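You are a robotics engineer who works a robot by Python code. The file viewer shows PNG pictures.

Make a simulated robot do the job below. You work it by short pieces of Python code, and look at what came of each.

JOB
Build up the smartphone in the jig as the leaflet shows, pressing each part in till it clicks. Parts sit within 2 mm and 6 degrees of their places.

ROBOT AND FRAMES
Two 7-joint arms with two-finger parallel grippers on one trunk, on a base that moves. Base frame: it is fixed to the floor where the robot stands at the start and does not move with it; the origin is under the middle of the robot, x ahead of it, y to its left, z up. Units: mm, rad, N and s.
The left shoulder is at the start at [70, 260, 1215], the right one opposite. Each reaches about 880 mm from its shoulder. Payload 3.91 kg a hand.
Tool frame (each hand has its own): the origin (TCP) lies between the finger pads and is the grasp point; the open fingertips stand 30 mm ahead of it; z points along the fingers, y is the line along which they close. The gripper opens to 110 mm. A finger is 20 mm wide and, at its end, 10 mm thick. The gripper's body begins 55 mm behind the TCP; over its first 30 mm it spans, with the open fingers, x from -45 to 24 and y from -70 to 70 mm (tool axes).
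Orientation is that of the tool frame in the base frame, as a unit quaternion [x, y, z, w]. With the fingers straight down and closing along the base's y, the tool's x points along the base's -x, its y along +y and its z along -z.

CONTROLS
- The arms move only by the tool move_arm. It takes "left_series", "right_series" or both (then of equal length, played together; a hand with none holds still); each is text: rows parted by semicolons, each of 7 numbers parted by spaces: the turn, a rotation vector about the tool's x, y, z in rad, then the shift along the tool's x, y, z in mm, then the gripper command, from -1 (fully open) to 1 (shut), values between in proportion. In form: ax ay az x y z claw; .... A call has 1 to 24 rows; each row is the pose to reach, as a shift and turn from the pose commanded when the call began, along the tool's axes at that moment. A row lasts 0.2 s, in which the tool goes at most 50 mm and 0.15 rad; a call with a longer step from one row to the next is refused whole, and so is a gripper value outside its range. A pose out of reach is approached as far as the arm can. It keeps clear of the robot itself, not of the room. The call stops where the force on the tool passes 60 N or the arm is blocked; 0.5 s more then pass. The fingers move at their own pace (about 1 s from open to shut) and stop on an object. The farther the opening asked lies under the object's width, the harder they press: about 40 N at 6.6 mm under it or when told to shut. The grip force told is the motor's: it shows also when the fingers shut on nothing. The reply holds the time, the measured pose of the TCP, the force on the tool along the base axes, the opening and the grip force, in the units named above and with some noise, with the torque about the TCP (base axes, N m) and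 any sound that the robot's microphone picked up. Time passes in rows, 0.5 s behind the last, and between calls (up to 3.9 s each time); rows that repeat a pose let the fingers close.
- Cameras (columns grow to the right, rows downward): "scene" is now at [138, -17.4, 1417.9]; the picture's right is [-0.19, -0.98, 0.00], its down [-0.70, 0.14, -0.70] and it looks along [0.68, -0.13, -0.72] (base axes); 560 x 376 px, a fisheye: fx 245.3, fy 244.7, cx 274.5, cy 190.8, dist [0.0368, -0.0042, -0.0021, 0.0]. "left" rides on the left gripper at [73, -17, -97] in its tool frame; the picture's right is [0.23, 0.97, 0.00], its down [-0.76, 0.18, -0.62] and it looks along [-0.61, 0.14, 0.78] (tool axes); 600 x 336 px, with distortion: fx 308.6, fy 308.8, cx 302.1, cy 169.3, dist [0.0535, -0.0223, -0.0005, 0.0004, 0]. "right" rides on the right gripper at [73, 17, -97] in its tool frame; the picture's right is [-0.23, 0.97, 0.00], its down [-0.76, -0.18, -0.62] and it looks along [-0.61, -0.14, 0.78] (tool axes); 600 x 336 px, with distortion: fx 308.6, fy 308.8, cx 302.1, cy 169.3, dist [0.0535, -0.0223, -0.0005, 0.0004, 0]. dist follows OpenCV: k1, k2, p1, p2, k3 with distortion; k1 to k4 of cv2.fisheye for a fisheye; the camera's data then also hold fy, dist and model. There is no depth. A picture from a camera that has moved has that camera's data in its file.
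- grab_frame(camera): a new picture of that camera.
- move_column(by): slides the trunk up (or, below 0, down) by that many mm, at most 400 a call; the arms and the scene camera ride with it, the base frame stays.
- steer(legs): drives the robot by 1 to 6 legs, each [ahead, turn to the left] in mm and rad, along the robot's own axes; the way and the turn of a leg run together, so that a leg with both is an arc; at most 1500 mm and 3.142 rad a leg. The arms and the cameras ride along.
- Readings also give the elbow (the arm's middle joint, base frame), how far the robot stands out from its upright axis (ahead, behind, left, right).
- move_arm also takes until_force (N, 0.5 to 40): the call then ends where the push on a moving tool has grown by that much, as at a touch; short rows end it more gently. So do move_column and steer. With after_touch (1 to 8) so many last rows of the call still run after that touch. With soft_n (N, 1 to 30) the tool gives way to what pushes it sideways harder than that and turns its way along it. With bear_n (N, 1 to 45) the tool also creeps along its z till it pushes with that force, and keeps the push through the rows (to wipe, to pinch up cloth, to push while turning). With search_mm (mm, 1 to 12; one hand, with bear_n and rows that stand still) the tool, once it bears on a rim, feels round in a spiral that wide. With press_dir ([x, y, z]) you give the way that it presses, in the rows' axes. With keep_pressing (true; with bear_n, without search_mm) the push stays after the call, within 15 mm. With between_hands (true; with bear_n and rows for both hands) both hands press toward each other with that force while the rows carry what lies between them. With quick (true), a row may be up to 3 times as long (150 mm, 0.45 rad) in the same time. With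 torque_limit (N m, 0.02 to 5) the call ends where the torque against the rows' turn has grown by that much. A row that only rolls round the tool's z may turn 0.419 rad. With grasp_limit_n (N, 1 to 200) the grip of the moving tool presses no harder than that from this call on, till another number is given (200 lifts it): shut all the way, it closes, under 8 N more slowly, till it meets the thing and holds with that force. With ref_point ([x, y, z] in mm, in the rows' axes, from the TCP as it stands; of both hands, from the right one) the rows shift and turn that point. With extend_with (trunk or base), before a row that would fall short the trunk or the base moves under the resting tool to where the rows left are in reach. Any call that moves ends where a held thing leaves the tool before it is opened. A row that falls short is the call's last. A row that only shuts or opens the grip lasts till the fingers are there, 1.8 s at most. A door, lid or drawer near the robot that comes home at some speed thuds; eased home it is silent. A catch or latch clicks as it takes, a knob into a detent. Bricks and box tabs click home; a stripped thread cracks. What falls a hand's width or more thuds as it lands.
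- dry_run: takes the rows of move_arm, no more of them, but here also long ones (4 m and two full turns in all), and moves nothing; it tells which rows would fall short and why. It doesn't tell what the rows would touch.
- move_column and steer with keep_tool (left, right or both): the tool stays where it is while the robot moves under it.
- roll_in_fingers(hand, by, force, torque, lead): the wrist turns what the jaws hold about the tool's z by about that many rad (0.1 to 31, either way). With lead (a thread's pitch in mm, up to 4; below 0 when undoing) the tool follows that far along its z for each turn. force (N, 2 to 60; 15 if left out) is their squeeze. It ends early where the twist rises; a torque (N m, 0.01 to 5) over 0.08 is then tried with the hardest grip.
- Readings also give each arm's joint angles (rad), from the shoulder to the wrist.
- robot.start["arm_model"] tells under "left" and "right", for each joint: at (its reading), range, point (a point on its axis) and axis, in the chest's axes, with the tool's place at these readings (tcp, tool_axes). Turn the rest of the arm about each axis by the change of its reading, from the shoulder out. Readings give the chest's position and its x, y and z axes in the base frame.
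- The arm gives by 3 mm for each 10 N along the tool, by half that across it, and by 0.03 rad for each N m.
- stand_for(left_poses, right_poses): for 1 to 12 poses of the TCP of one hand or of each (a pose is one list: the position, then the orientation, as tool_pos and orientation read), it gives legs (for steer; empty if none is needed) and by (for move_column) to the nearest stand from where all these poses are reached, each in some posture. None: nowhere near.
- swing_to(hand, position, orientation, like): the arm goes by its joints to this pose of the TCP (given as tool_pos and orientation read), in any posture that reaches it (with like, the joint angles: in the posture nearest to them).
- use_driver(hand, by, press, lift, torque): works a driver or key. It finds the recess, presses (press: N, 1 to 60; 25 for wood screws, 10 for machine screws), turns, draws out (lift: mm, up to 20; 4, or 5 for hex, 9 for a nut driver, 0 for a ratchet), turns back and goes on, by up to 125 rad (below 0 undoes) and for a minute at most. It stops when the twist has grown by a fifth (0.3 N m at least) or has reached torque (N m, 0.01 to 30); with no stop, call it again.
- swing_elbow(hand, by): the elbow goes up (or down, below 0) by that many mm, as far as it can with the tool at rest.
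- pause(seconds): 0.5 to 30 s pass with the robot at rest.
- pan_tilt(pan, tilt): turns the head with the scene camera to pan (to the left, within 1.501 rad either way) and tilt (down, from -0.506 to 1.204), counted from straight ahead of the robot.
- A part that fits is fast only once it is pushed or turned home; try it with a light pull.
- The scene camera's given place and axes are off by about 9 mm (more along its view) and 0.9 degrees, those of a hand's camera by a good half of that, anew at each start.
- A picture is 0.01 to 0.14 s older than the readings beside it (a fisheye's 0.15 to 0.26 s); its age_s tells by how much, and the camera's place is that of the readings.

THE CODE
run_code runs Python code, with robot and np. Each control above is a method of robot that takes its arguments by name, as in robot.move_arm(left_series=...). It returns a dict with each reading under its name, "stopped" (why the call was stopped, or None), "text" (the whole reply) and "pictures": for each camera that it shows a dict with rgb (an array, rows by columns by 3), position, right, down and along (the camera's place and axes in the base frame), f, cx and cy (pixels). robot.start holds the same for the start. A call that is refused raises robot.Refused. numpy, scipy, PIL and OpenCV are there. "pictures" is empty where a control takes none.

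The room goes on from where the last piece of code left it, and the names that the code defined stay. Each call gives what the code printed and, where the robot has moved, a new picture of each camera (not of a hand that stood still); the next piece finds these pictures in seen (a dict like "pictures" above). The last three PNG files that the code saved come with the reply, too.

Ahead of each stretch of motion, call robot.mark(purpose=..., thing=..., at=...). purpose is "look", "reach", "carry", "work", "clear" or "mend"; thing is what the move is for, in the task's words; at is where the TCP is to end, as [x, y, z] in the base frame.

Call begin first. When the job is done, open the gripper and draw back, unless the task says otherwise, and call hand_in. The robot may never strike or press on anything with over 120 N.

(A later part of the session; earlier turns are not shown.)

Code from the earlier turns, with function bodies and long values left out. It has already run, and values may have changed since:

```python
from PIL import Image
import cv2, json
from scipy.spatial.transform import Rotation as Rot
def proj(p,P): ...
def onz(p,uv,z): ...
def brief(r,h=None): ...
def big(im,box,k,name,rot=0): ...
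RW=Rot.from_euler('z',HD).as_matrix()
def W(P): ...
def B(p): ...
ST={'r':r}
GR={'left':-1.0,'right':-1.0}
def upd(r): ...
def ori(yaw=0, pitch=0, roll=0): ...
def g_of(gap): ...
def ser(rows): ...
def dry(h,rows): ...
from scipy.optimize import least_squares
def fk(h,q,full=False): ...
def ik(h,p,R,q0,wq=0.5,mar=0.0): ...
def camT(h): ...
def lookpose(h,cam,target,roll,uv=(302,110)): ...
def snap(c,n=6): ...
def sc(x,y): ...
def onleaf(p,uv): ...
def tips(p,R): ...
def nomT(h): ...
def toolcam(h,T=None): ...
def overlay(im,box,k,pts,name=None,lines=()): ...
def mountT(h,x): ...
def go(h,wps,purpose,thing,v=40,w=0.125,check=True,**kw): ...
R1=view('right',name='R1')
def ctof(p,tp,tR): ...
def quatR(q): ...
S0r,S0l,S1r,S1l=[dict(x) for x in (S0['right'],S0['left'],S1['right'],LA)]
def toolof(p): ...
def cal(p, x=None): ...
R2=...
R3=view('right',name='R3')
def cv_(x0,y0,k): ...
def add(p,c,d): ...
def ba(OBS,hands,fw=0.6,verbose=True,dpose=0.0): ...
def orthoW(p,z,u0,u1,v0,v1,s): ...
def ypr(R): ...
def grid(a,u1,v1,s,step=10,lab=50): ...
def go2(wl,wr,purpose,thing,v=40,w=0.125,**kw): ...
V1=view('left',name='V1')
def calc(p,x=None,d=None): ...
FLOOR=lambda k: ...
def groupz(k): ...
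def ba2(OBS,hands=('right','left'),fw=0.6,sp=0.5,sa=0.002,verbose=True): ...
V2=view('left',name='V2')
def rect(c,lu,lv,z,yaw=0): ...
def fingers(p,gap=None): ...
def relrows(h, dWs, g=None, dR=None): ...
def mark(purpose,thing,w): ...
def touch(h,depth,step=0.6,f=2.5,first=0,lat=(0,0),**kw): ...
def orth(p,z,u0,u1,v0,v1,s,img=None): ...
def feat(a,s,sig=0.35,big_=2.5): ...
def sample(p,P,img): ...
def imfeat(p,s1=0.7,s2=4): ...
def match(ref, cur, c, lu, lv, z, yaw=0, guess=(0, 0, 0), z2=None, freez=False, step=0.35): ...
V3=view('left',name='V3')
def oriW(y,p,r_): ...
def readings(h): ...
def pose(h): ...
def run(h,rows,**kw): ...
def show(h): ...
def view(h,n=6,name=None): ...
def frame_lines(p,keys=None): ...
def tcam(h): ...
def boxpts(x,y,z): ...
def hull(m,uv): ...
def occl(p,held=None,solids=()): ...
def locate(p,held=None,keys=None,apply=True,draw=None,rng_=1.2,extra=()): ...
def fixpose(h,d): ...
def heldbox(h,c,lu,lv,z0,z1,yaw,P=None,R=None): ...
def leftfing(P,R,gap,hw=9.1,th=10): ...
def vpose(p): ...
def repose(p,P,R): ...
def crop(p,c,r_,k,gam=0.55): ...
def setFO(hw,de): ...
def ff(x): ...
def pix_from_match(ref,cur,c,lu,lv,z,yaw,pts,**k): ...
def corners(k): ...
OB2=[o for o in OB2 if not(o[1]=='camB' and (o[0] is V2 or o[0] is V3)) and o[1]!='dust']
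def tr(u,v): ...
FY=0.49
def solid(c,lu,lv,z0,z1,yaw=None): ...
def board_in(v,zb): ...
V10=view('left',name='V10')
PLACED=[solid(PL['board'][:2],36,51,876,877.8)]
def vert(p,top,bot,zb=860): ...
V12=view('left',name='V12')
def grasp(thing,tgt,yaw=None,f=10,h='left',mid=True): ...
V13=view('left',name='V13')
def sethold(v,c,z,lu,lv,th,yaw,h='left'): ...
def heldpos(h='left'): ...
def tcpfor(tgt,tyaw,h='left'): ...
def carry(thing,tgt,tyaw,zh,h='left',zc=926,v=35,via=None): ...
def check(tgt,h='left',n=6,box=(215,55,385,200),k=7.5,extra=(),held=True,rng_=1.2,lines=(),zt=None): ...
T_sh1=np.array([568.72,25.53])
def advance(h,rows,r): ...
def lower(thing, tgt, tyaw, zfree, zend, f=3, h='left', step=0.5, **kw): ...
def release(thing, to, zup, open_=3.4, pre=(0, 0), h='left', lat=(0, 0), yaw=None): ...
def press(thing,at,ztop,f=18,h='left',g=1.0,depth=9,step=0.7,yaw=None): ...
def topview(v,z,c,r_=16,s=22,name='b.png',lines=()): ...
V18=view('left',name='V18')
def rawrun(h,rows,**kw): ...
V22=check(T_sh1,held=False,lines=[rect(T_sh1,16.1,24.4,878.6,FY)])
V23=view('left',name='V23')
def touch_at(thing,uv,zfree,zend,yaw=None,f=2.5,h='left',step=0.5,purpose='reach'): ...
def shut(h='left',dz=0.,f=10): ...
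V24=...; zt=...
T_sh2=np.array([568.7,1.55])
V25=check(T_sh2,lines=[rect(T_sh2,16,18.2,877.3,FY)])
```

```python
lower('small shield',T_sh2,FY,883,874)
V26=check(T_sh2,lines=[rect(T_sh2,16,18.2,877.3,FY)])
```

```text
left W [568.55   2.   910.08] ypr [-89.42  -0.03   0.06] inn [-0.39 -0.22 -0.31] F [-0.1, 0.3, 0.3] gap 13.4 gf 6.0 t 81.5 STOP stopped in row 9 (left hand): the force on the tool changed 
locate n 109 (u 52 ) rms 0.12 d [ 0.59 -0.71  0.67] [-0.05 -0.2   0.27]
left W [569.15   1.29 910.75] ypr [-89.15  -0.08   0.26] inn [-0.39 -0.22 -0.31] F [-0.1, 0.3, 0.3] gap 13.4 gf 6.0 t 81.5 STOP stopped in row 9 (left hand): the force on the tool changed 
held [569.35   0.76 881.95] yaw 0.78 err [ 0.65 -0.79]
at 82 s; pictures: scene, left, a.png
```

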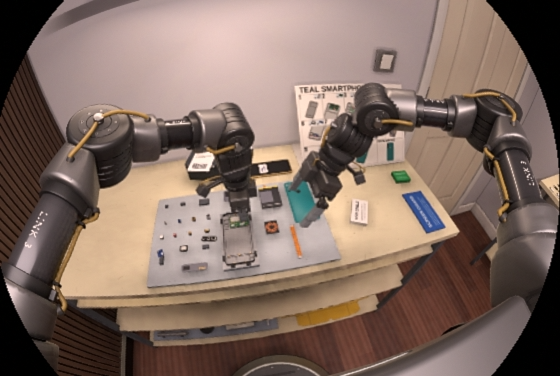

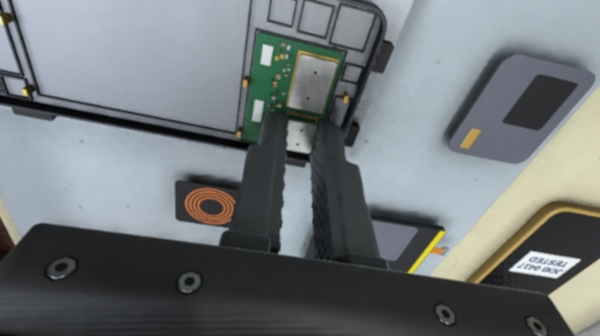

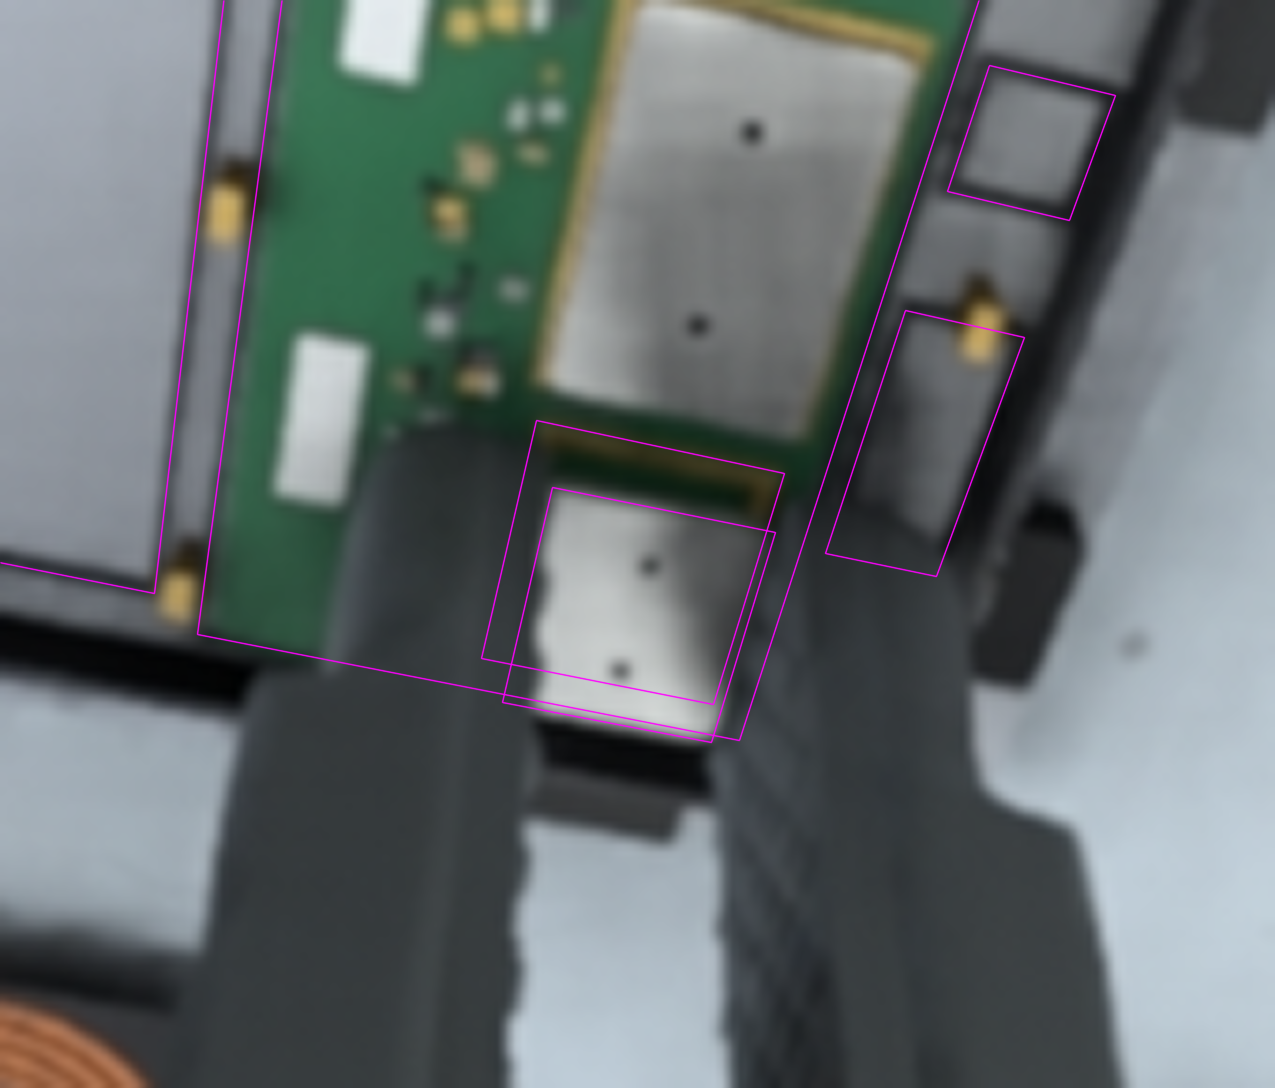

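```python
release('small shield',T_sh2,886,pre=(-0.55,0.68))
PLACED.append(solid(T_sh2,14.5,17,877,879))
V27=check(T_sh2,held=False,lines=[rect(T_sh2,14.1,16.4,878.6,FY)]); topview(V27,878.6,T_sh2,lines=[rect(T_sh2,14.1,16.4,878.6,FY)]);
```

```text
left W [568.53   1.7  915.94] ypr [-89.2   -0.09   0.17] inn [-0.89  0.82 -0.3 ] F [-0.5, -0.1, 0.5] gap 16.6 gf 0.1 t 83.3 
locate n 92 (u 50 ) rms 0.08 d [-0.43  0.04  0.58] [ 0.02  0.17 -0.01]
left W [568.1    1.75 916.52] ypr [-89.21  -0.06   0.  ] inn [-0.89  0.82 -0.3 ] F [-0.5, -0.1, 0.5] gap 16.6 gf 0.1 t 83.3
at 83 s; pictures: scene, left, a.png, b.png
```

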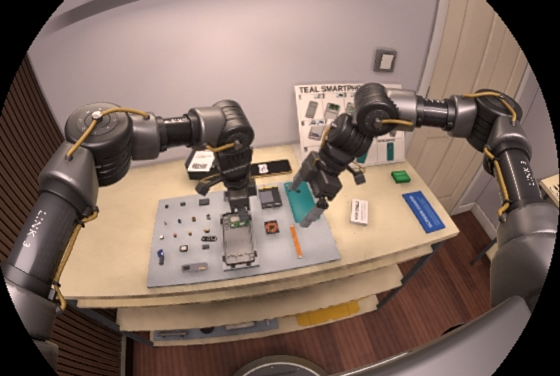

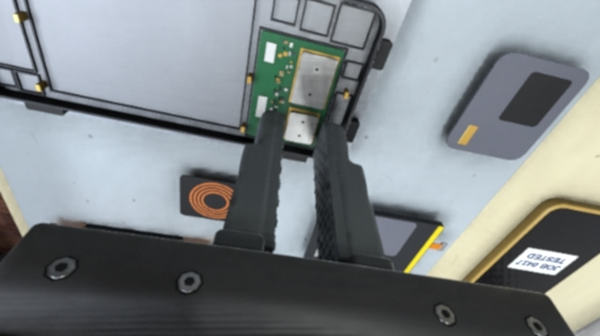

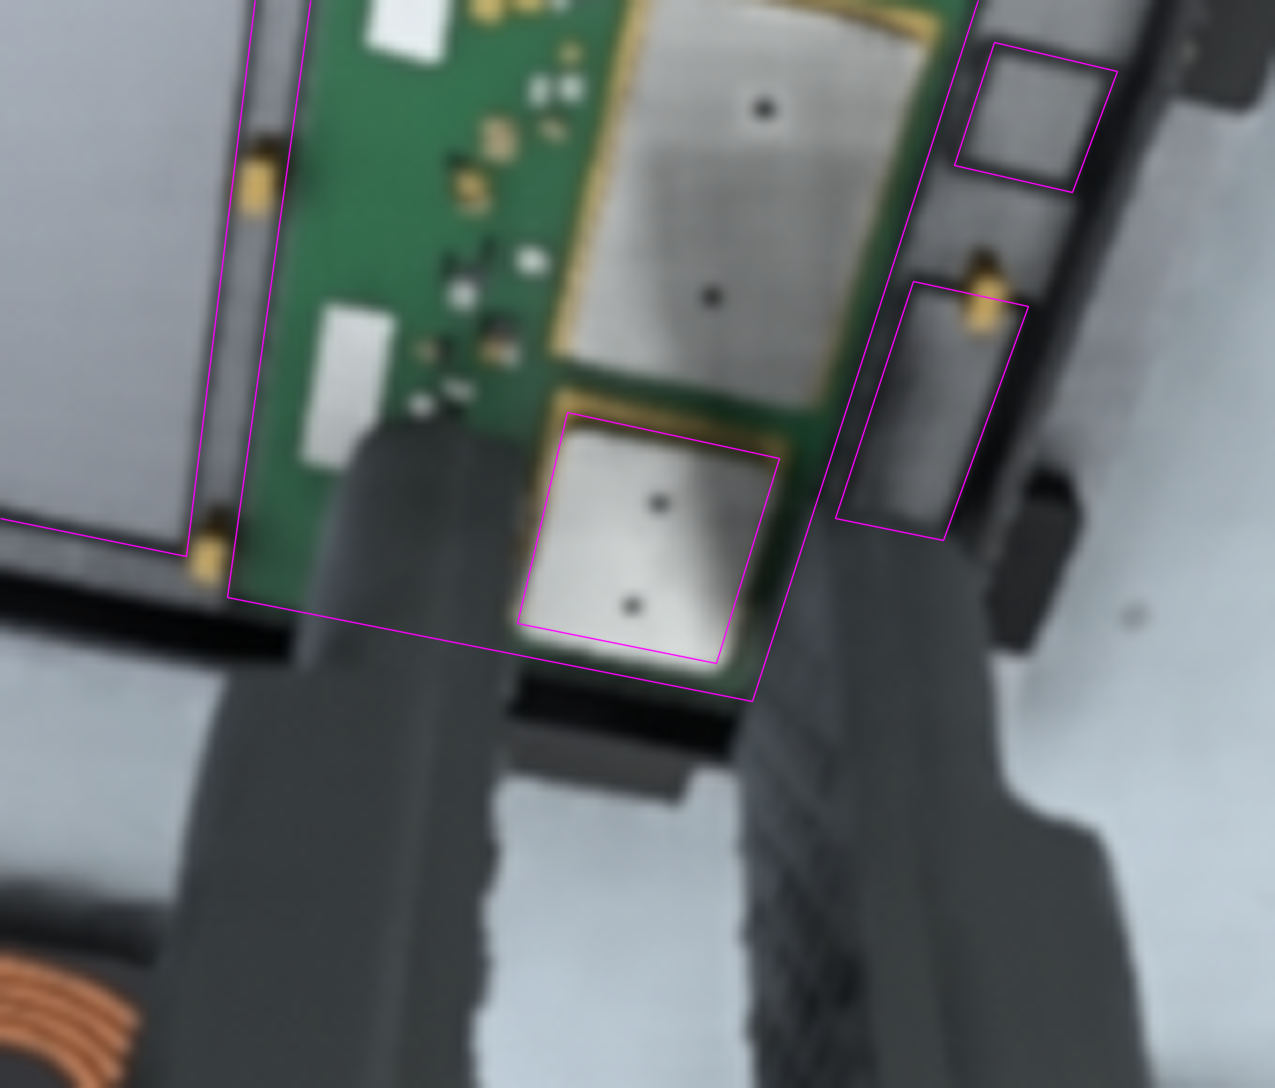

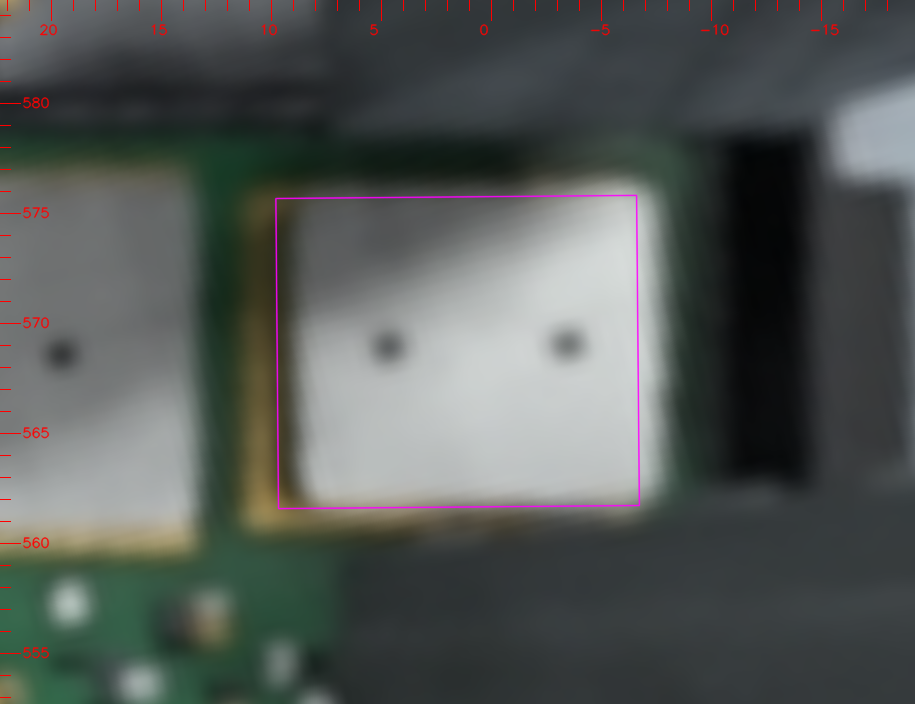

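```python
press('small shield',(568.7,1.2),879.2,f=5,depth=6,step=0.5)
```

```text
left W [568.84   1.22 909.3 ] ypr [-89.21  -0.06   0.  ] inn [0.71 0.12 0.18] F [-0.6, 0.3, 0.2] gap 0.0 gf 14.2 t 86.6 STOP stopped in row 11 (left hand): the force on the tool changed
at 87 s; pictures: scene, left
```

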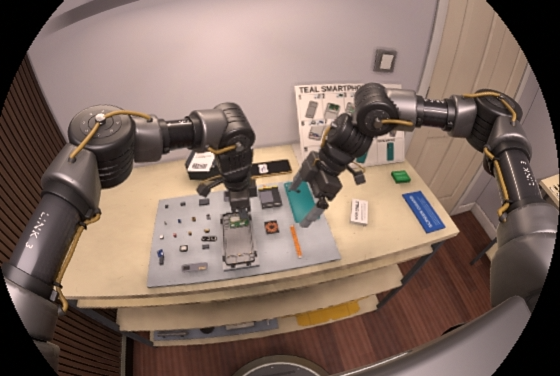

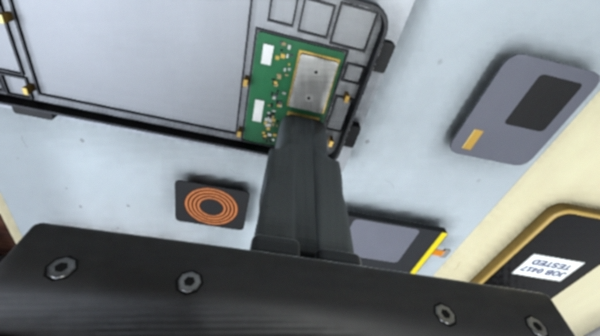

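```python
def push(thing,first=2.0,step=1.0,fmax=14,h='left',nmax=10):
    p=W(pose(h)[0]); mark('work',thing,p); tot=0; heard=None
    for i in range(nmax):
        d=first if i==0 else step; tot+=d
        r=rawrun(h,relrows(h,[[0,0,-d/2],[0,0,-d]]))
        if r.get('heard') or r[h+'_wrist_force'][2]>fmax or r['stopped']: heard=r.get('heard'); break
    print('pushed',tot); return heard
push('small shield')
```

```text
heard: None F [-0.5, 0.1, 4.0] read [570.54   2.01 909.2 ] cmd [568.84   1.22 907.3 ] None
heard: None F [-0.5, 0.0, 6.9] read [570.54   2.01 909.1 ] cmd [568.84   1.22 906.3 ] None
heard: None F [0.0, -0.1, 8.1] read [570.63   2.04 909.  ] cmd [568.84   1.22 905.3 ] None
heard: snap, pop F [1.3, 0.9, 8.7] read [569.31   1.3  907.4 ] cmd [568.84   1.22 904.3 ] None
pushed 5.0
at 89 s; pictures: scene
```

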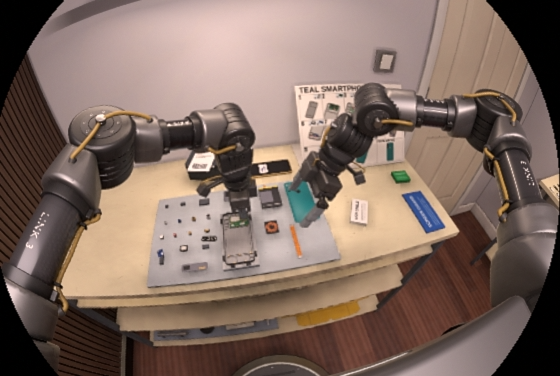

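```python
mark('mend','main board',[548.5,7.7,916])
rawrun('left',relrows('left',[[0,0,3],[0,0,7],[-3,1,11],[-11,4,12],[-18,6,12],[-20,6.5,12]]))
V28=check(T_sh2,held=False,lines=[rect(T_sh2,14.1,16.4,878.6,FY)],box=(230,40,400,185))
for v in (V10,V18,V22,V25,V27,V28): print(match(V27,v,(548,34),7,11,877.3),match(V27,v,(568.7,25.5),8,20,878.6))
topview(V28,878.6,(562,16),r_=22,s=18,lines=[rect(T_sh2,14.1,16.4,878.6,FY),rect(T_sh1,16.1,24.4,878.6,FY)]);
```

```text
heard: None F [0.3, -0.1, 0.2] read [550.2   7.7 916. ] cmd [548.84   7.72 916.3 ] None
locate n 109 (u 55 ) rms 0.09 d [0.49 0.09 0.67] [0.04 0.05 0.05]
left W [549.33   7.81 916.97] ypr [-89.17  -0.02  -0.05] inn [0.71 0.12 0.18] F [0.3, -0.1, 0.2] gap 0.0 gf 14.6 t 90.3 
(array([-0.24, -0.55, -0.48]), np.float64(0.9836143949901818)) (array([-2.52, -1.36,  7.09]), np.float64(0.3975012684435034))
(array([-0.18,  0.24,  0.13]), np.float64(0.9893509177457476)) (array([ -2.98,   1.94, -16.13]), np.float64(0.2213190217248593))
(array([ 0.02,  0.02, -0.57]), np.float64(0.9729291903198376)) (array([-4.24,  0.92, 34.01]), np.float64(0.2983644569606979))
(array([ 0.06,  0.08, -0.07]), np.float64(0.9975917326787662)) (array([  1.01,   0.13, -11.32]), np.float64(0.5262945488976273))
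(array([0., 0., 0.]), np.float64(1.0)) (array([0., 0., 0.]), np.float64(1.0))
(array([-0.01, -0.05, -0.05]), np.float64(0.9918353331581609)) (array([-0.09, -0.03, -0.37]), np.float64(0.8247437839305695))
at 90 s; pictures: scene, left, a.png, b.png
```

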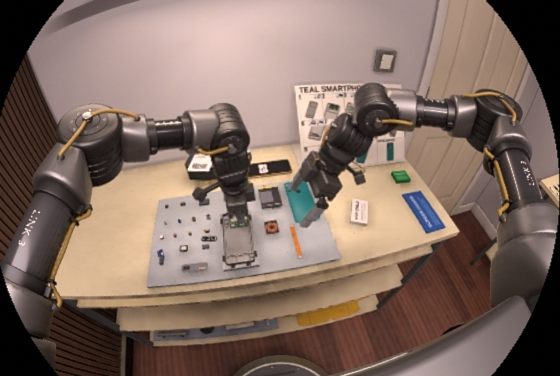

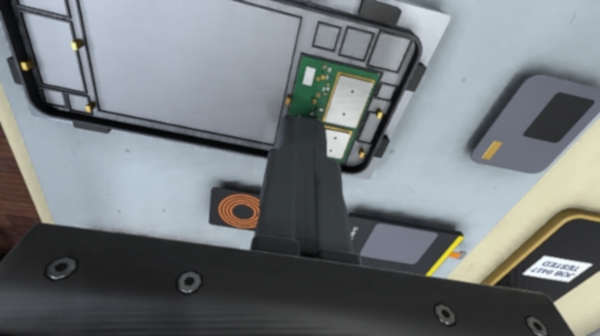

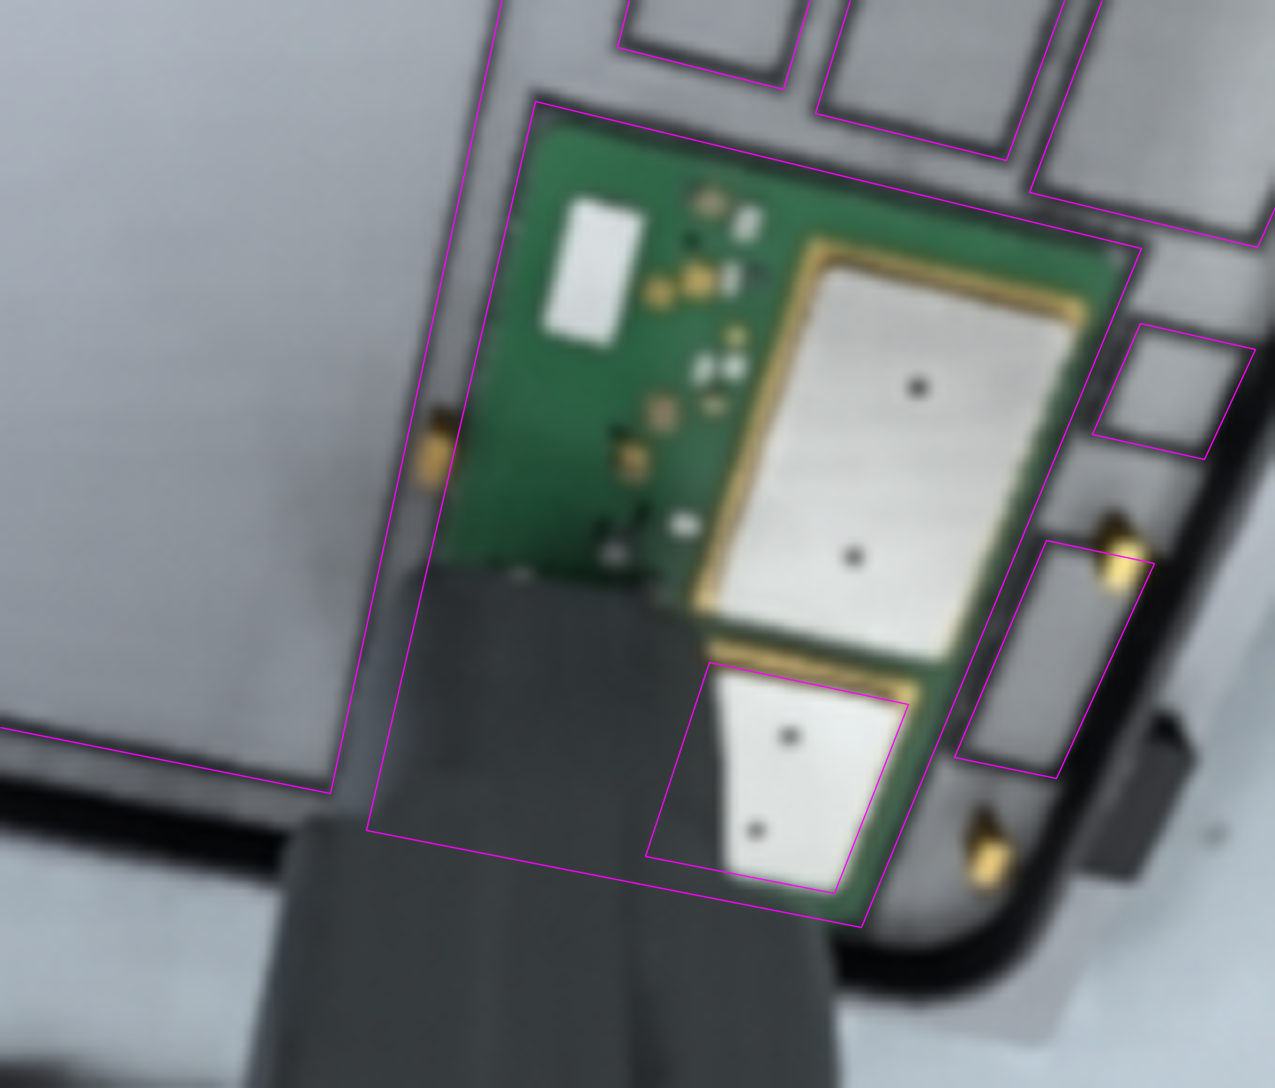

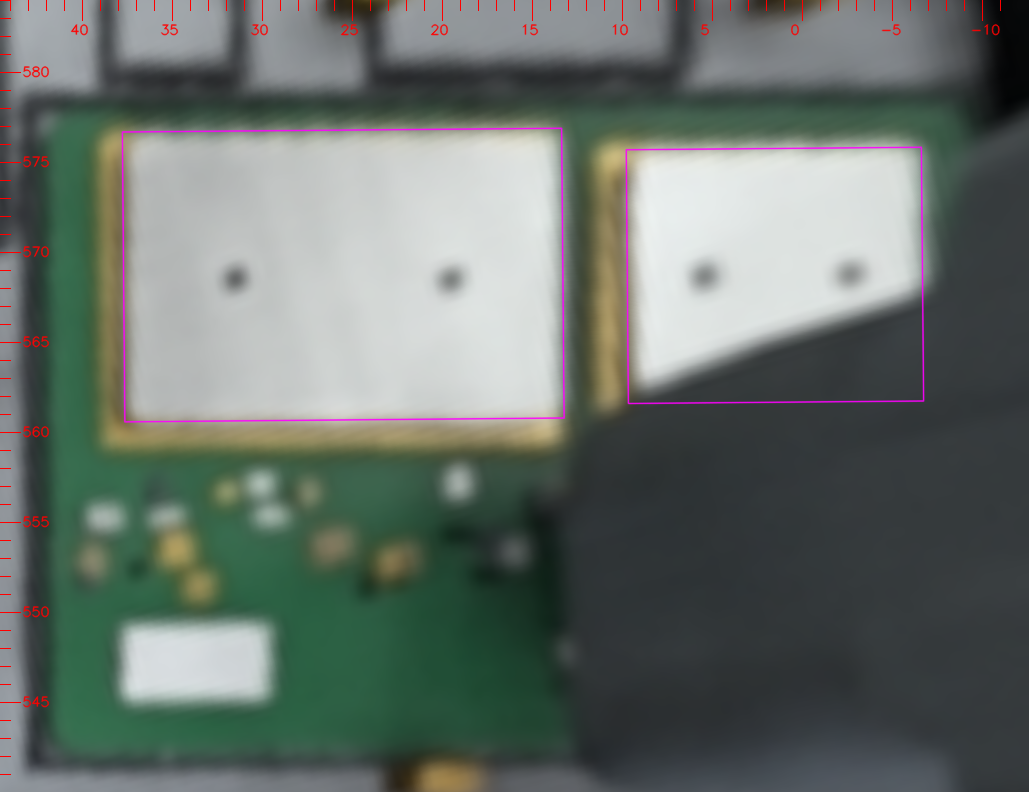

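```python
r2=press('main board',(548.6,7.7),877.6,f=4,depth=6,step=0.5)
V29=view('left',4); locate(V29,None,apply=False); print(W(vpose(V29)[0]))
if not r2.get('heard'): push('main board',first=2.5,fmax=10)
```

```text
>> heard: snap
left W [548.65   7.93 907.44] ypr [-89.17  -0.02  -0.05] inn [0.24 1.13 0.08] F [-0.4, -0.4, 0.5] gap 0.0 gf 14.3 t 92.7 STOP stopped in row 9 (left hand): the force on the tool changed 
locate n 113 (u 56 ) rms 0.09 d [-0.13 -0.23  0.56] [ 0.05  0.03 -0.01]
[548.51   7.7  908.  ]
at 93 s; pictures: scene, left
```

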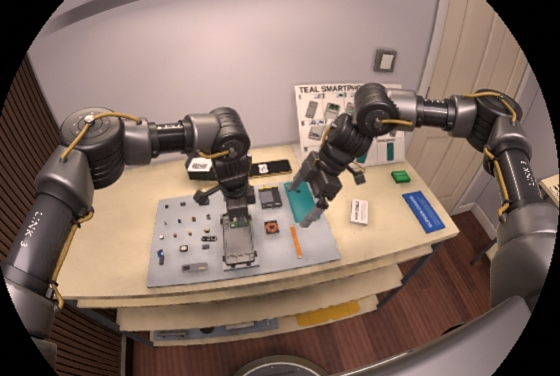

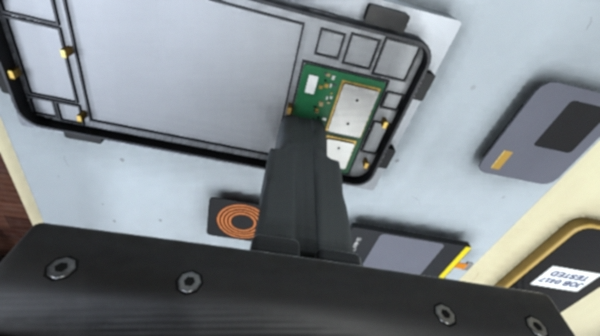

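```python
def tiles(views,c,z,r_=11,s=17):
    return np.hstack([grid(orth(p,z,c[0]-r_,c[0]+r_,c[1]-r_,c[1]+r_,s),c[0]+r_,c[1]+r_,s,step=1,lab=5) for p in views])
Image.fromarray(np.vstack([tiles((V12,V13,V23,S1l),(598,194),871),tiles((V12,V2,V23,V1),(598,149),871),tiles((V3,V2,R2,V1),(598,104),871)])).save('a.png')
ims=[cv2.resize(p['rgb'][y-16:y+16,x-16:x+16],None,fx=12,fy=12,interpolation=cv2.INTER_CUBIC) for p,x,y in((V24,501,219),(V24,456,264),(R2,91,57),(R2,20,75),(V24,565,156),(V24,430,187),(V24,391,239),(V13,128,16))]
Image.fromarray(np.vstack([np.hstack(ims[:4]),np.hstack(ims[4:])])).save('b.png')
```

```text
at 93 s; pictures: a.png, b.png
```

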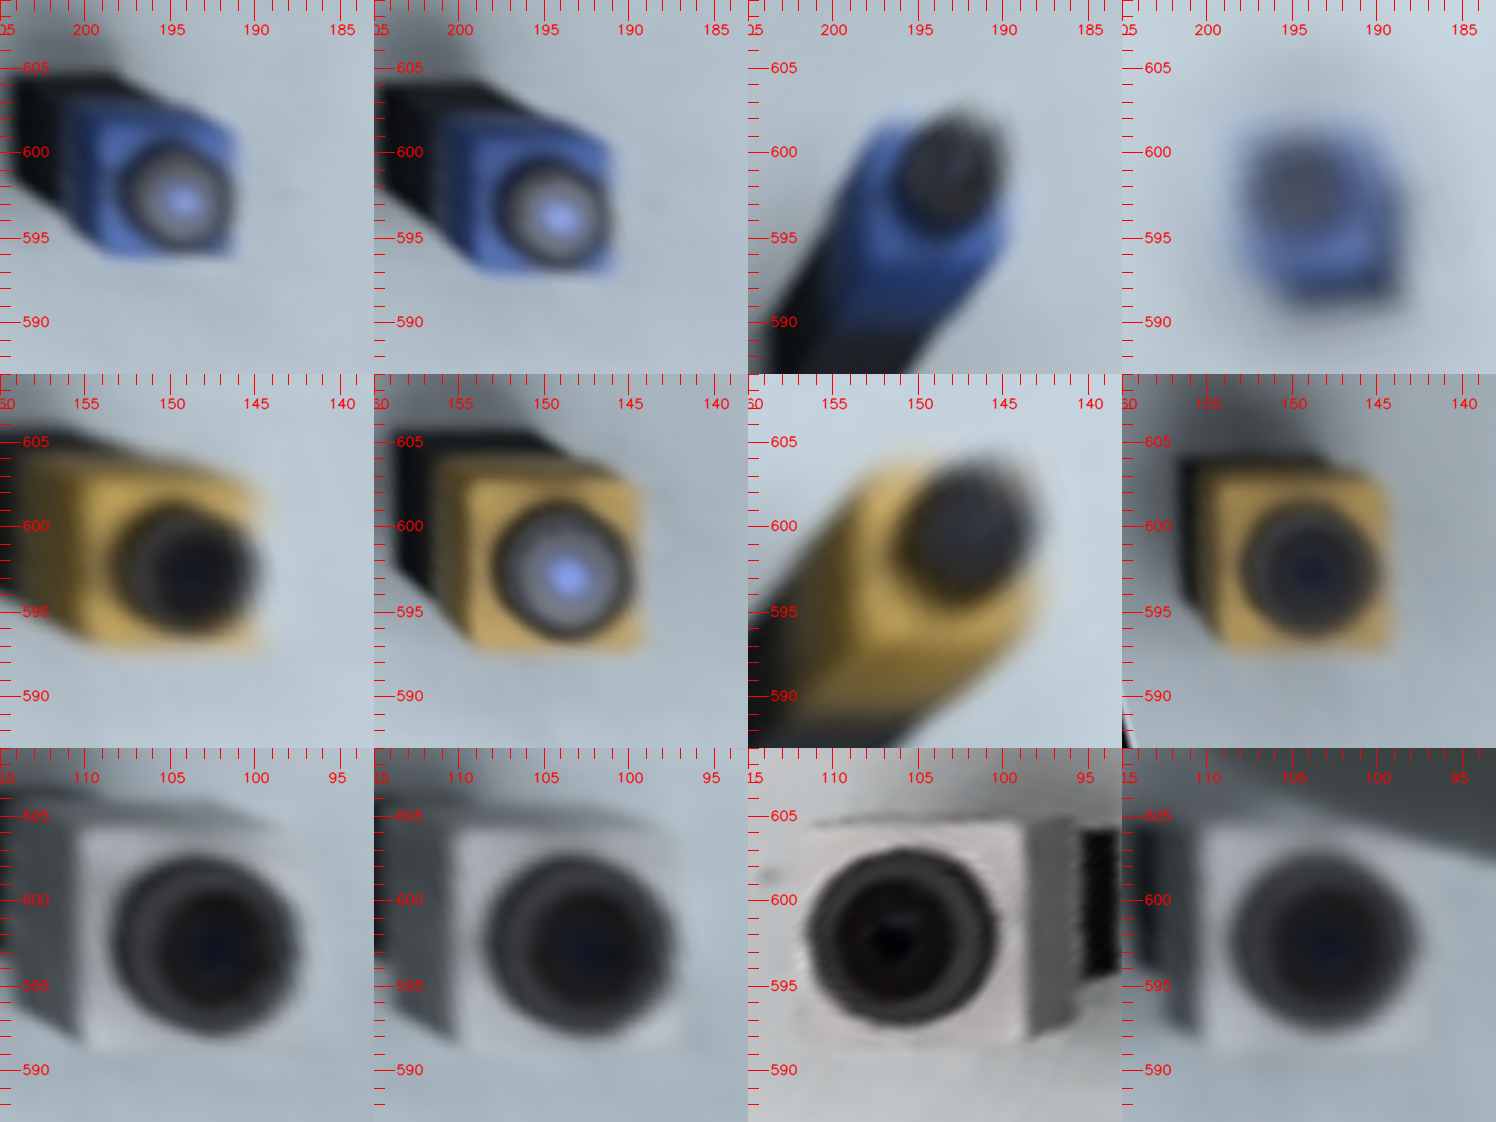

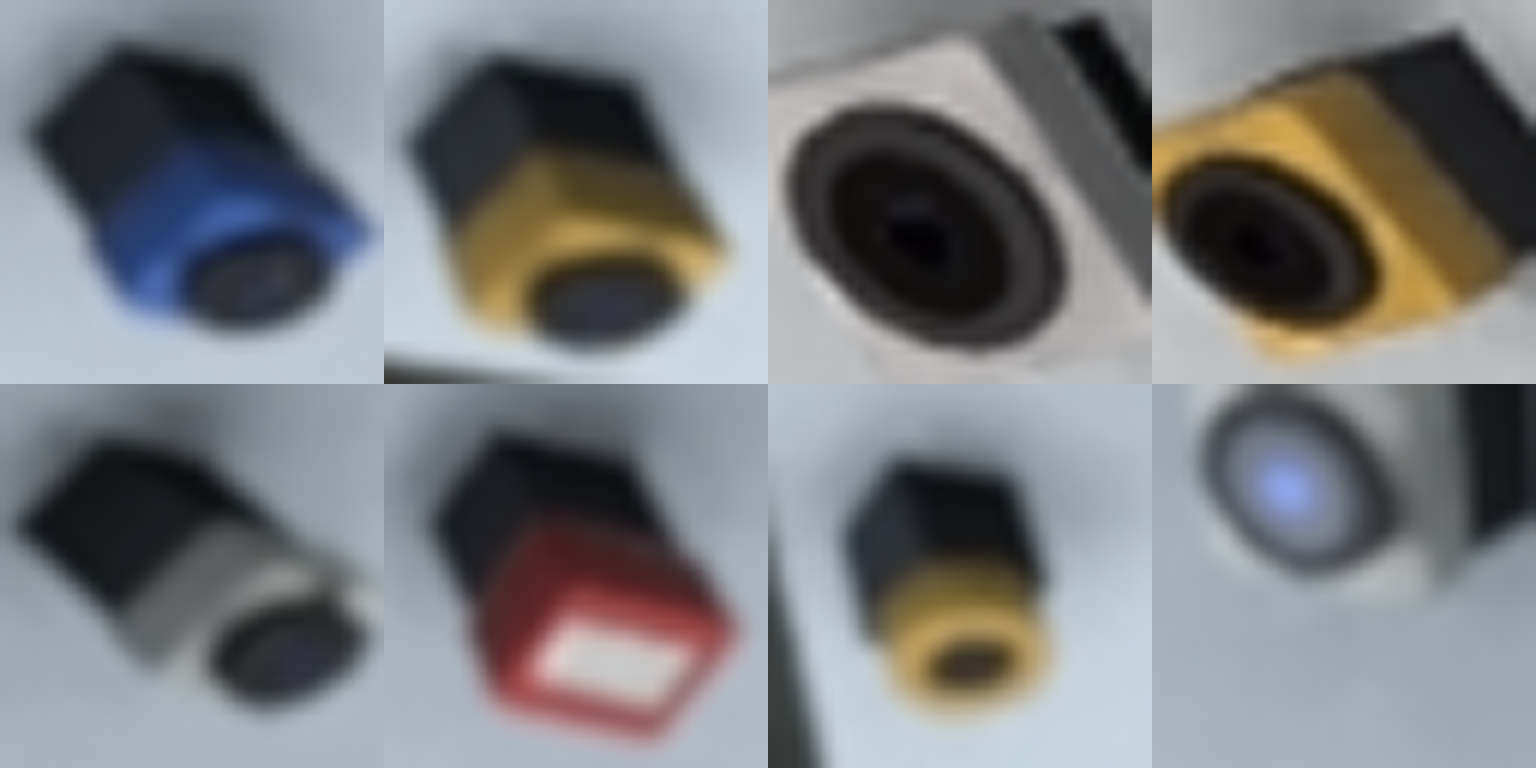

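```python
def symc(p,c,z,r_,srch=2.0,ru=None):
    cam=calc(p); I=p.get('_lg')
    if I is None: I=p['_lg']=cv2.GaussianBlur(np.log(p.get('f32',p['rgb']).astype(np.float32)+25),(0,0),0.6)
    ru=ru or r_; a,b=np.meshgrid(np.arange(-ru,ru+.01,.3),np.arange(-r_,r_+.01,.3)); k=(a/ru)**2+(b/r_)**2<=1; L=np.c_[a[k],b[k],np.zeros(k.sum())]
    uv=proj(cam,[[c[0],c[1],z]])[0]
    if not(8<uv[0]<592 and 8<uv[1]<328): return None
    if 'gap' in p and occl(p)[int(uv[1]),int(uv[0])]: return None
    def cost(x):
        C=np.array([x[0],x[1],z]); A=sample(cam,C+L,I); Bm=sample(cam,C-L,I); return ((A-Bm)**2).mean()/(2*A.var(0).mean()+1e-4)
    g=[(cost((c[0]+i,c[1]+j)),c[0]+i,c[1]+j) for i in np.arange(-srch,srch+.01,.4) for j in np.arange(-srch,srch+.01,.4)]; b=min(g)
    from scipy.optimize import minimize
    s=minimize(cost,b[1:],method='Nelder-Mead',options=dict(xatol=.01,fatol=1e-5,initial_simplex=np.array(b[1:])+[[0,0],[.3,0],[0,.3]]))
    return s.x,s.fun,proj(cam,[[*s.x,z]])[0]
for p,g in((S1l,110.1),(S1r,110.3)): p['gap']=g
S1r['name']='S1r'
Image.fromarray(np.hstack([grid(orth(p,869,420,690,80,270,3.9),690,270,3.9,step=5,lab=10) for p in (V24,V12)])).save('a.png')
```

```text
at 93 s; pictures: a.png
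```

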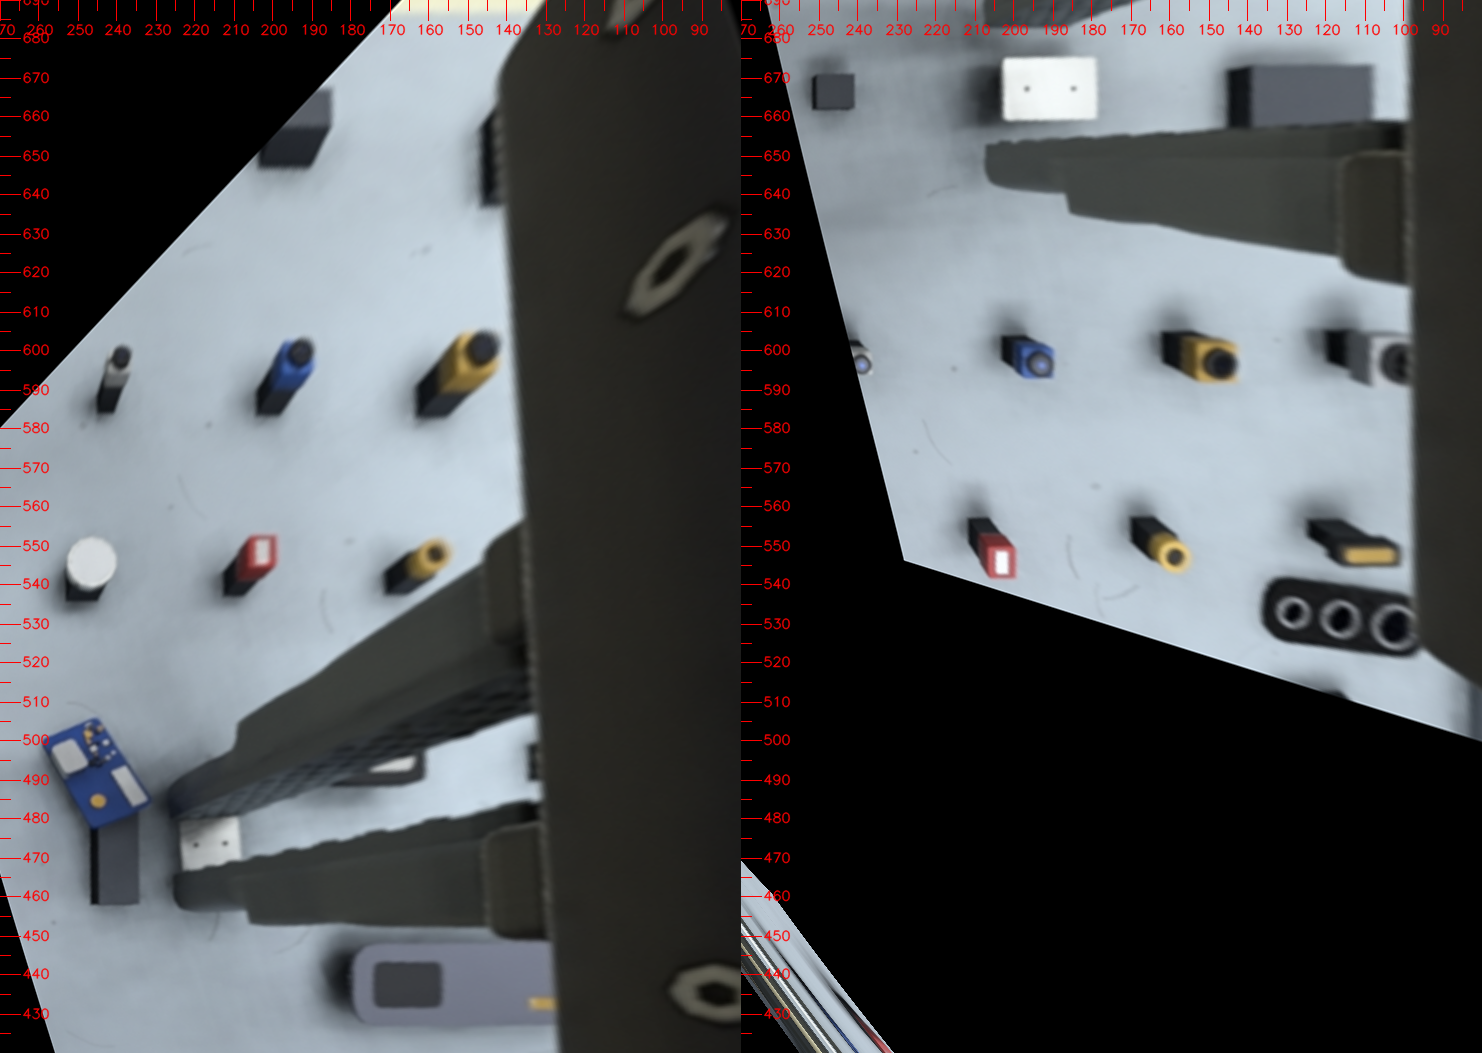

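```python
from scipy.ndimage import minimum_filter
def specks(p,u0=400,u1=700,v0=70,v1=265,s=2.5,th=0.018):
    cam=calc(p); g=np.log(p.get('f32',p['rgb']).astype(np.float32).mean(2)+10); d=cv2.GaussianBlur(g,(0,0),1.0)-cv2.GaussianBlur(g,(0,0),3.0)
    m=occl(p); loc=(d==minimum_filter(d,7))&(d<-th)&(d>-0.25); sd=np.sqrt(np.maximum(cv2.blur(g*g,(15,15))-cv2.blur(g,(15,15))**2,0)); out=[]
    for y,x in zip(*np.nonzero(loc&(m==0)&(sd<0.045))):
        if not(3<x<596 and 3<y<332): continue
        Hx=d[y,x+1]+d[y,x-1]-2*d[y,x]; Hy=d[y+1,x]+d[y-1,x]-2*d[y,x]; Hxy=(d[y+1,x+1]+d[y-1,x-1]-d[y+1,x-1]-d[y-1,x+1])/4
        ev=np.linalg.eigvalsh([[Hx,Hxy],[Hxy,Hy]])
        if ev[0]<0.35*ev[1]: continue
        o=-np.linalg.solve([[Hx,Hxy],[Hxy,Hy]],[(d[y,x+1]-d[y,x-1])/2,(d[y+1,x]-d[y-1,x])/2]); uv=np.array([x,y])+o; P=onz(cam,[uv],860)[0]
        if u0<P[0]<u1 and v0<P[1]<v1: out.append((P,uv,d[y,x]))
    return out
LM={'red':((547.2,203.7,870.3),2.3,3.5),'motor':((547.6,158.8,869.5),3,3),'ear':((548,109,870.4),7.5,2.4),'fp':((546.5,247,867.5),7.5,7.5),
    'bz1':((522.2,91.6,862.3),5.5,5.5),'bz2':((524.2,106.5,862.3),4.8,4.8),'bz3':((526.2,119.5,862.3),4.2,4.2),
    'lensC':((597.8,194.6,871.8),3.3,3.3),'camB':((597.7,149.4,872.2),4,4),'camA':((597.9,104.3,872.6),5,5),'lensF':((597.5,239.5,871),2.4,2.4),'subdot':((486.5,243.5,866.5),2.8,2.8),'lpatch':((439,165,867.8),10,7)}
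OB3=[o for o in OB2 if not(o[1] in('camA','camB','ear','bz1','bz2','bz3'))]
for v in (V23,V24,V12,V13): v.pop('d',None)
P_,R_=toolof(V24); repose(V24,P_+[0,0,890.2-P_[2]],R_)
SP={}
for v in (V1,V2,V3,V12,V13,V23,V24,R1,R2,R3,S1l):
    s_=[]
    for k,(c,rv,ru) in LM.items():
        o=symc(v,c[:2],c[2],rv,ru=ru)
        if o is not None and o[1]<0.2: OB3.append((v,k,o[2])); s_.append('%s(%.1f,%.1f|%.2f)'%(k,*(o[0]-c[:2]),o[1]))
    print(v['name'],' '.join(s_)); SP[v['name']]=(v,specks(v))
cl=[]
for n,(v,sp) in SP.items():
    for P,uv,dd in sp:
        for c in cl:
            if np.linalg.norm(c[0][0]-P)<1.8: c.append((P,v,uv)); break
        else: cl.append([(P,v,uv)])
cl=[c for c in cl if len(c)>=2]
for i,c in enumerate(cl): print(i,np.mean([x[0] for x in c],0),[x[1]['name'] for x in c])
```

```text
V1 ear(-0.2,-0.1|0.05) bz1(-0.1,-0.1|0.01) bz2(0.0,-0.1|0.00) bz3(-0.1,-0.2|0.01) camB(0.1,0.1|0.06) camA(0.0,-0.2|0.04)
V2 ear(0.1,0.3|0.04) camA(0.1,-0.2|0.14)
V3 ear(0.3,0.5|0.04) camA(0.1,-0.1|0.15)
V12 red(-0.5,0.1|0.01) motor(-0.1,0.4|0.01) bz2(0.9,1.4|0.01) bz3(0.7,1.1|0.01)
V13 motor(-1.3,-0.0|0.01) bz2(-0.3,0.9|0.01) bz3(-0.5,0.7|0.02) lensF(-0.0,1.9|0.17)
V23 red(1.5,-1.1|0.04) lensF(0.0,-0.5|0.07) subdot(-0.5,-0.1|0.03)
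V24 red(0.9,-0.6|0.05) lensF(-1.2,0.1|0.15) subdot(-1.0,0.1|0.04) lpatch(-1.9,-1.6|0.01)
R1 bz2(0.2,0.1|0.01) bz3(0.1,0.1|0.01)
R2 motor(-0.3,1.4|0.05) camA(0.1,0.8|0.11) subdot(0.0,-2.0|0.04)
R3 bz1(0.0,0.2|0.01) bz2(0.0,0.1|0.01)
S1l red(0.3,0.5|0.03) fp(1.0,-0.2|0.10) camB(-0.1,-0.2|0.09) camA(0.2,-0.1|0.05) lensF(-0.4,-0.3|0.02)
0 [640.4  150.07 860.  ] ['V1', 'V23', 'V24']
1 [599.42 121.84 860.  ] ['V1', 'V2', 'V3']
2 [668.35 164.24 860.  ] ['V2', 'V3']
3 [568.78 221.2  860.  ] ['V12', 'V13', 'V23', 'V24']
4 [591.59 210.63 860.  ] ['V12', 'V13', 'V23', 'V24']
5 [544.68 179.37 860.  ] ['V12', 'V13']
6 [559.26 171.83 860.  ] ['V12', 'V13', 'V23', 'V24', 'R2']
7 [453.67 253.51 860.  ] ['V23', 'V24']
8 [469.93 256.65 860.  ] ['V23', 'V24']
9 [406.46 211.74 860.  ] ['V23', 'V24']
10 [407.36 196.61 860.  ] ['V23', 'V24']
11 [413.43 130.99 860.  ] ['V23', 'V24']
at 93 s; pictures: none, as the robot has not moved
```

```python
OB4=[o for o in OB3 if o[1] in LM]
for i,c in enumerate(cl):
    for P,v,uv in c: OB4.append((v,'dust%d'%i,uv))
def ba3(OB,touched):
    from collections import Counter
    cnt=Counter(k for p,k,u in OB); ob=[o for o in OB if cnt[o[1]]>1]; names=sorted({o[1] for o in ob}); vs=[]
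    for p,k,u in ob:
        if not any(p is q for q in vs): vs.append(p)
    X0=np.array([LM[n][0] if n in LM else np.mean([onz(calc(p),[u],860)[0] for p,k,u in ob if k==n],0) for n in names],float)
    grp=[(q,[names.index(k) for p,k,u in ob if p is q],np.array([u for p,k,u in ob if p is q])) for q in vs]
    D0=np.array([q.get('d',np.zeros(6)) for q in vs]); nv=len(vs); old=[any(q is o for o in(V1,V2,V3,R1,R2,R3,S1l)) for q in vs]
    du=[i for i,n in enumerate(names) if n.startswith('dust')]; z0=X0[:,2].copy()
    def f(x):
        D=x[:6*nv].reshape(-1,6); X=x[6*nv:].reshape(-1,3); res=[]
        for (q,idx,uv),d,d0,o in zip(grp,D,D0,old):
            res+=[(proj(calc(q,None,d),X[idx])-uv).ravel()/0.3,(d-d0)[:3]/(0.25 if o else 0.7),(d-d0)[3:]/np.radians(0.05 if o else 0.13)]
            if any(q is t for t in touched): res.append([(W(toolof(q)[0])[2]+d[2]-890.1)/0.2])
        res+=[(X[du,2]-860)/0.05,(X[:,2]-z0)/2]
        return np.concatenate(res)
    s=least_squares(f,np.r_[D0.ravel(),X0.ravel()],x_scale='jac',loss='soft_l1',f_scale=2,max_nfev=30)
    D=s.x[:6*nv].reshape(-1,6); X=s.x[6*nv:].reshape(-1,3); sd=np.sqrt(np.diag(np.linalg.inv(s.jac.T@s.jac)))[6*nv:].reshape(-1,3)
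    for (q,idx,uv),d,d0 in zip(grp,D,D0): print(q['name'],len(idx),'rms %.2f'%(proj(calc(q,None,d),X[idx])-uv).std(),(d-d0)[:3],np.degrees((d-d0)[3:]))
    for n,x,e in zip(names,X,sd):
        if not n.startswith('dust'): print(n,x,e)
    return dict(zip(names,X)),vs,D
XL,vs,D=ba3(OB4,(V3,V24))
for q,d in zip(vs,D):
    if any(q is t for t in (V12,V13,V23,V24)): q['d']=d
```

```text
V1 8 rms 0.08 [ 0.05  0.15 -0.16] [ 0.01 -0.02 -0.02]
V2 4 rms 0.27 [-0.04 -0.19 -0.09] [ 0.   -0.02 -0.04]
V3 4 rms 0.24 [0.08 0.3  0.19] [-0.    0.02  0.03]
V12 8 rms 0.05 [ 0.04 -0.1   0.33] [-0.03  0.04 -0.01]
V13 8 rms 0.51 [ 0.43 -0.79 -0.49] [-0.03 -0.02 -0.04]
V23 12 rms 0.15 [-0.55  0.36 -0.26] [-0.07  0.03  0.22]
V24 12 rms 0.16 [-0.17  0.21  0.  ] [-0.02 -0.02  0.09]
R1 2 rms 0.05 [-0.   -0.06 -0.08] [-0.02 -0.    0.  ]
R2 4 rms 0.16 [-0.06 -0.17 -0.16] [-0.02  0.01 -0.01]
R3 2 rms 0.04 [ 0.01 -0.06 -0.06] [-0.01  0.   -0.  ]
S1l 4 rms 0.11 [-0.01  0.09 -0.01] [0.01 0.   0.01]
bz1 [522.26  91.8  862.17] [0.23 0.25 0.3 ]
bz2 [524.31 106.71 861.96] [0.19 0.21 0.22]
bz3 [526.15 119.59 861.98] [0.21 0.22 0.25]
camA [598.09 104.5  872.89] [0.14 0.18 0.2 ]
camB [597.82 149.48 871.49] [0.2  0.24 0.59]
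ear [547.72 108.92 869.85] [0.5  0.53 0.67]
lensF [597.5  239.77 869.82] [0.2  0.22 0.17]
motor [547.66 159.18 870.11] [0.18 0.22 0.17]
red [547.21 204.04 871.27] [0.18 0.2  0.15]
subdot [485.65 243.29 864.95] [0.23 0.26 0.29]
at 93 s; pictures: none, as the robot has not moved
```

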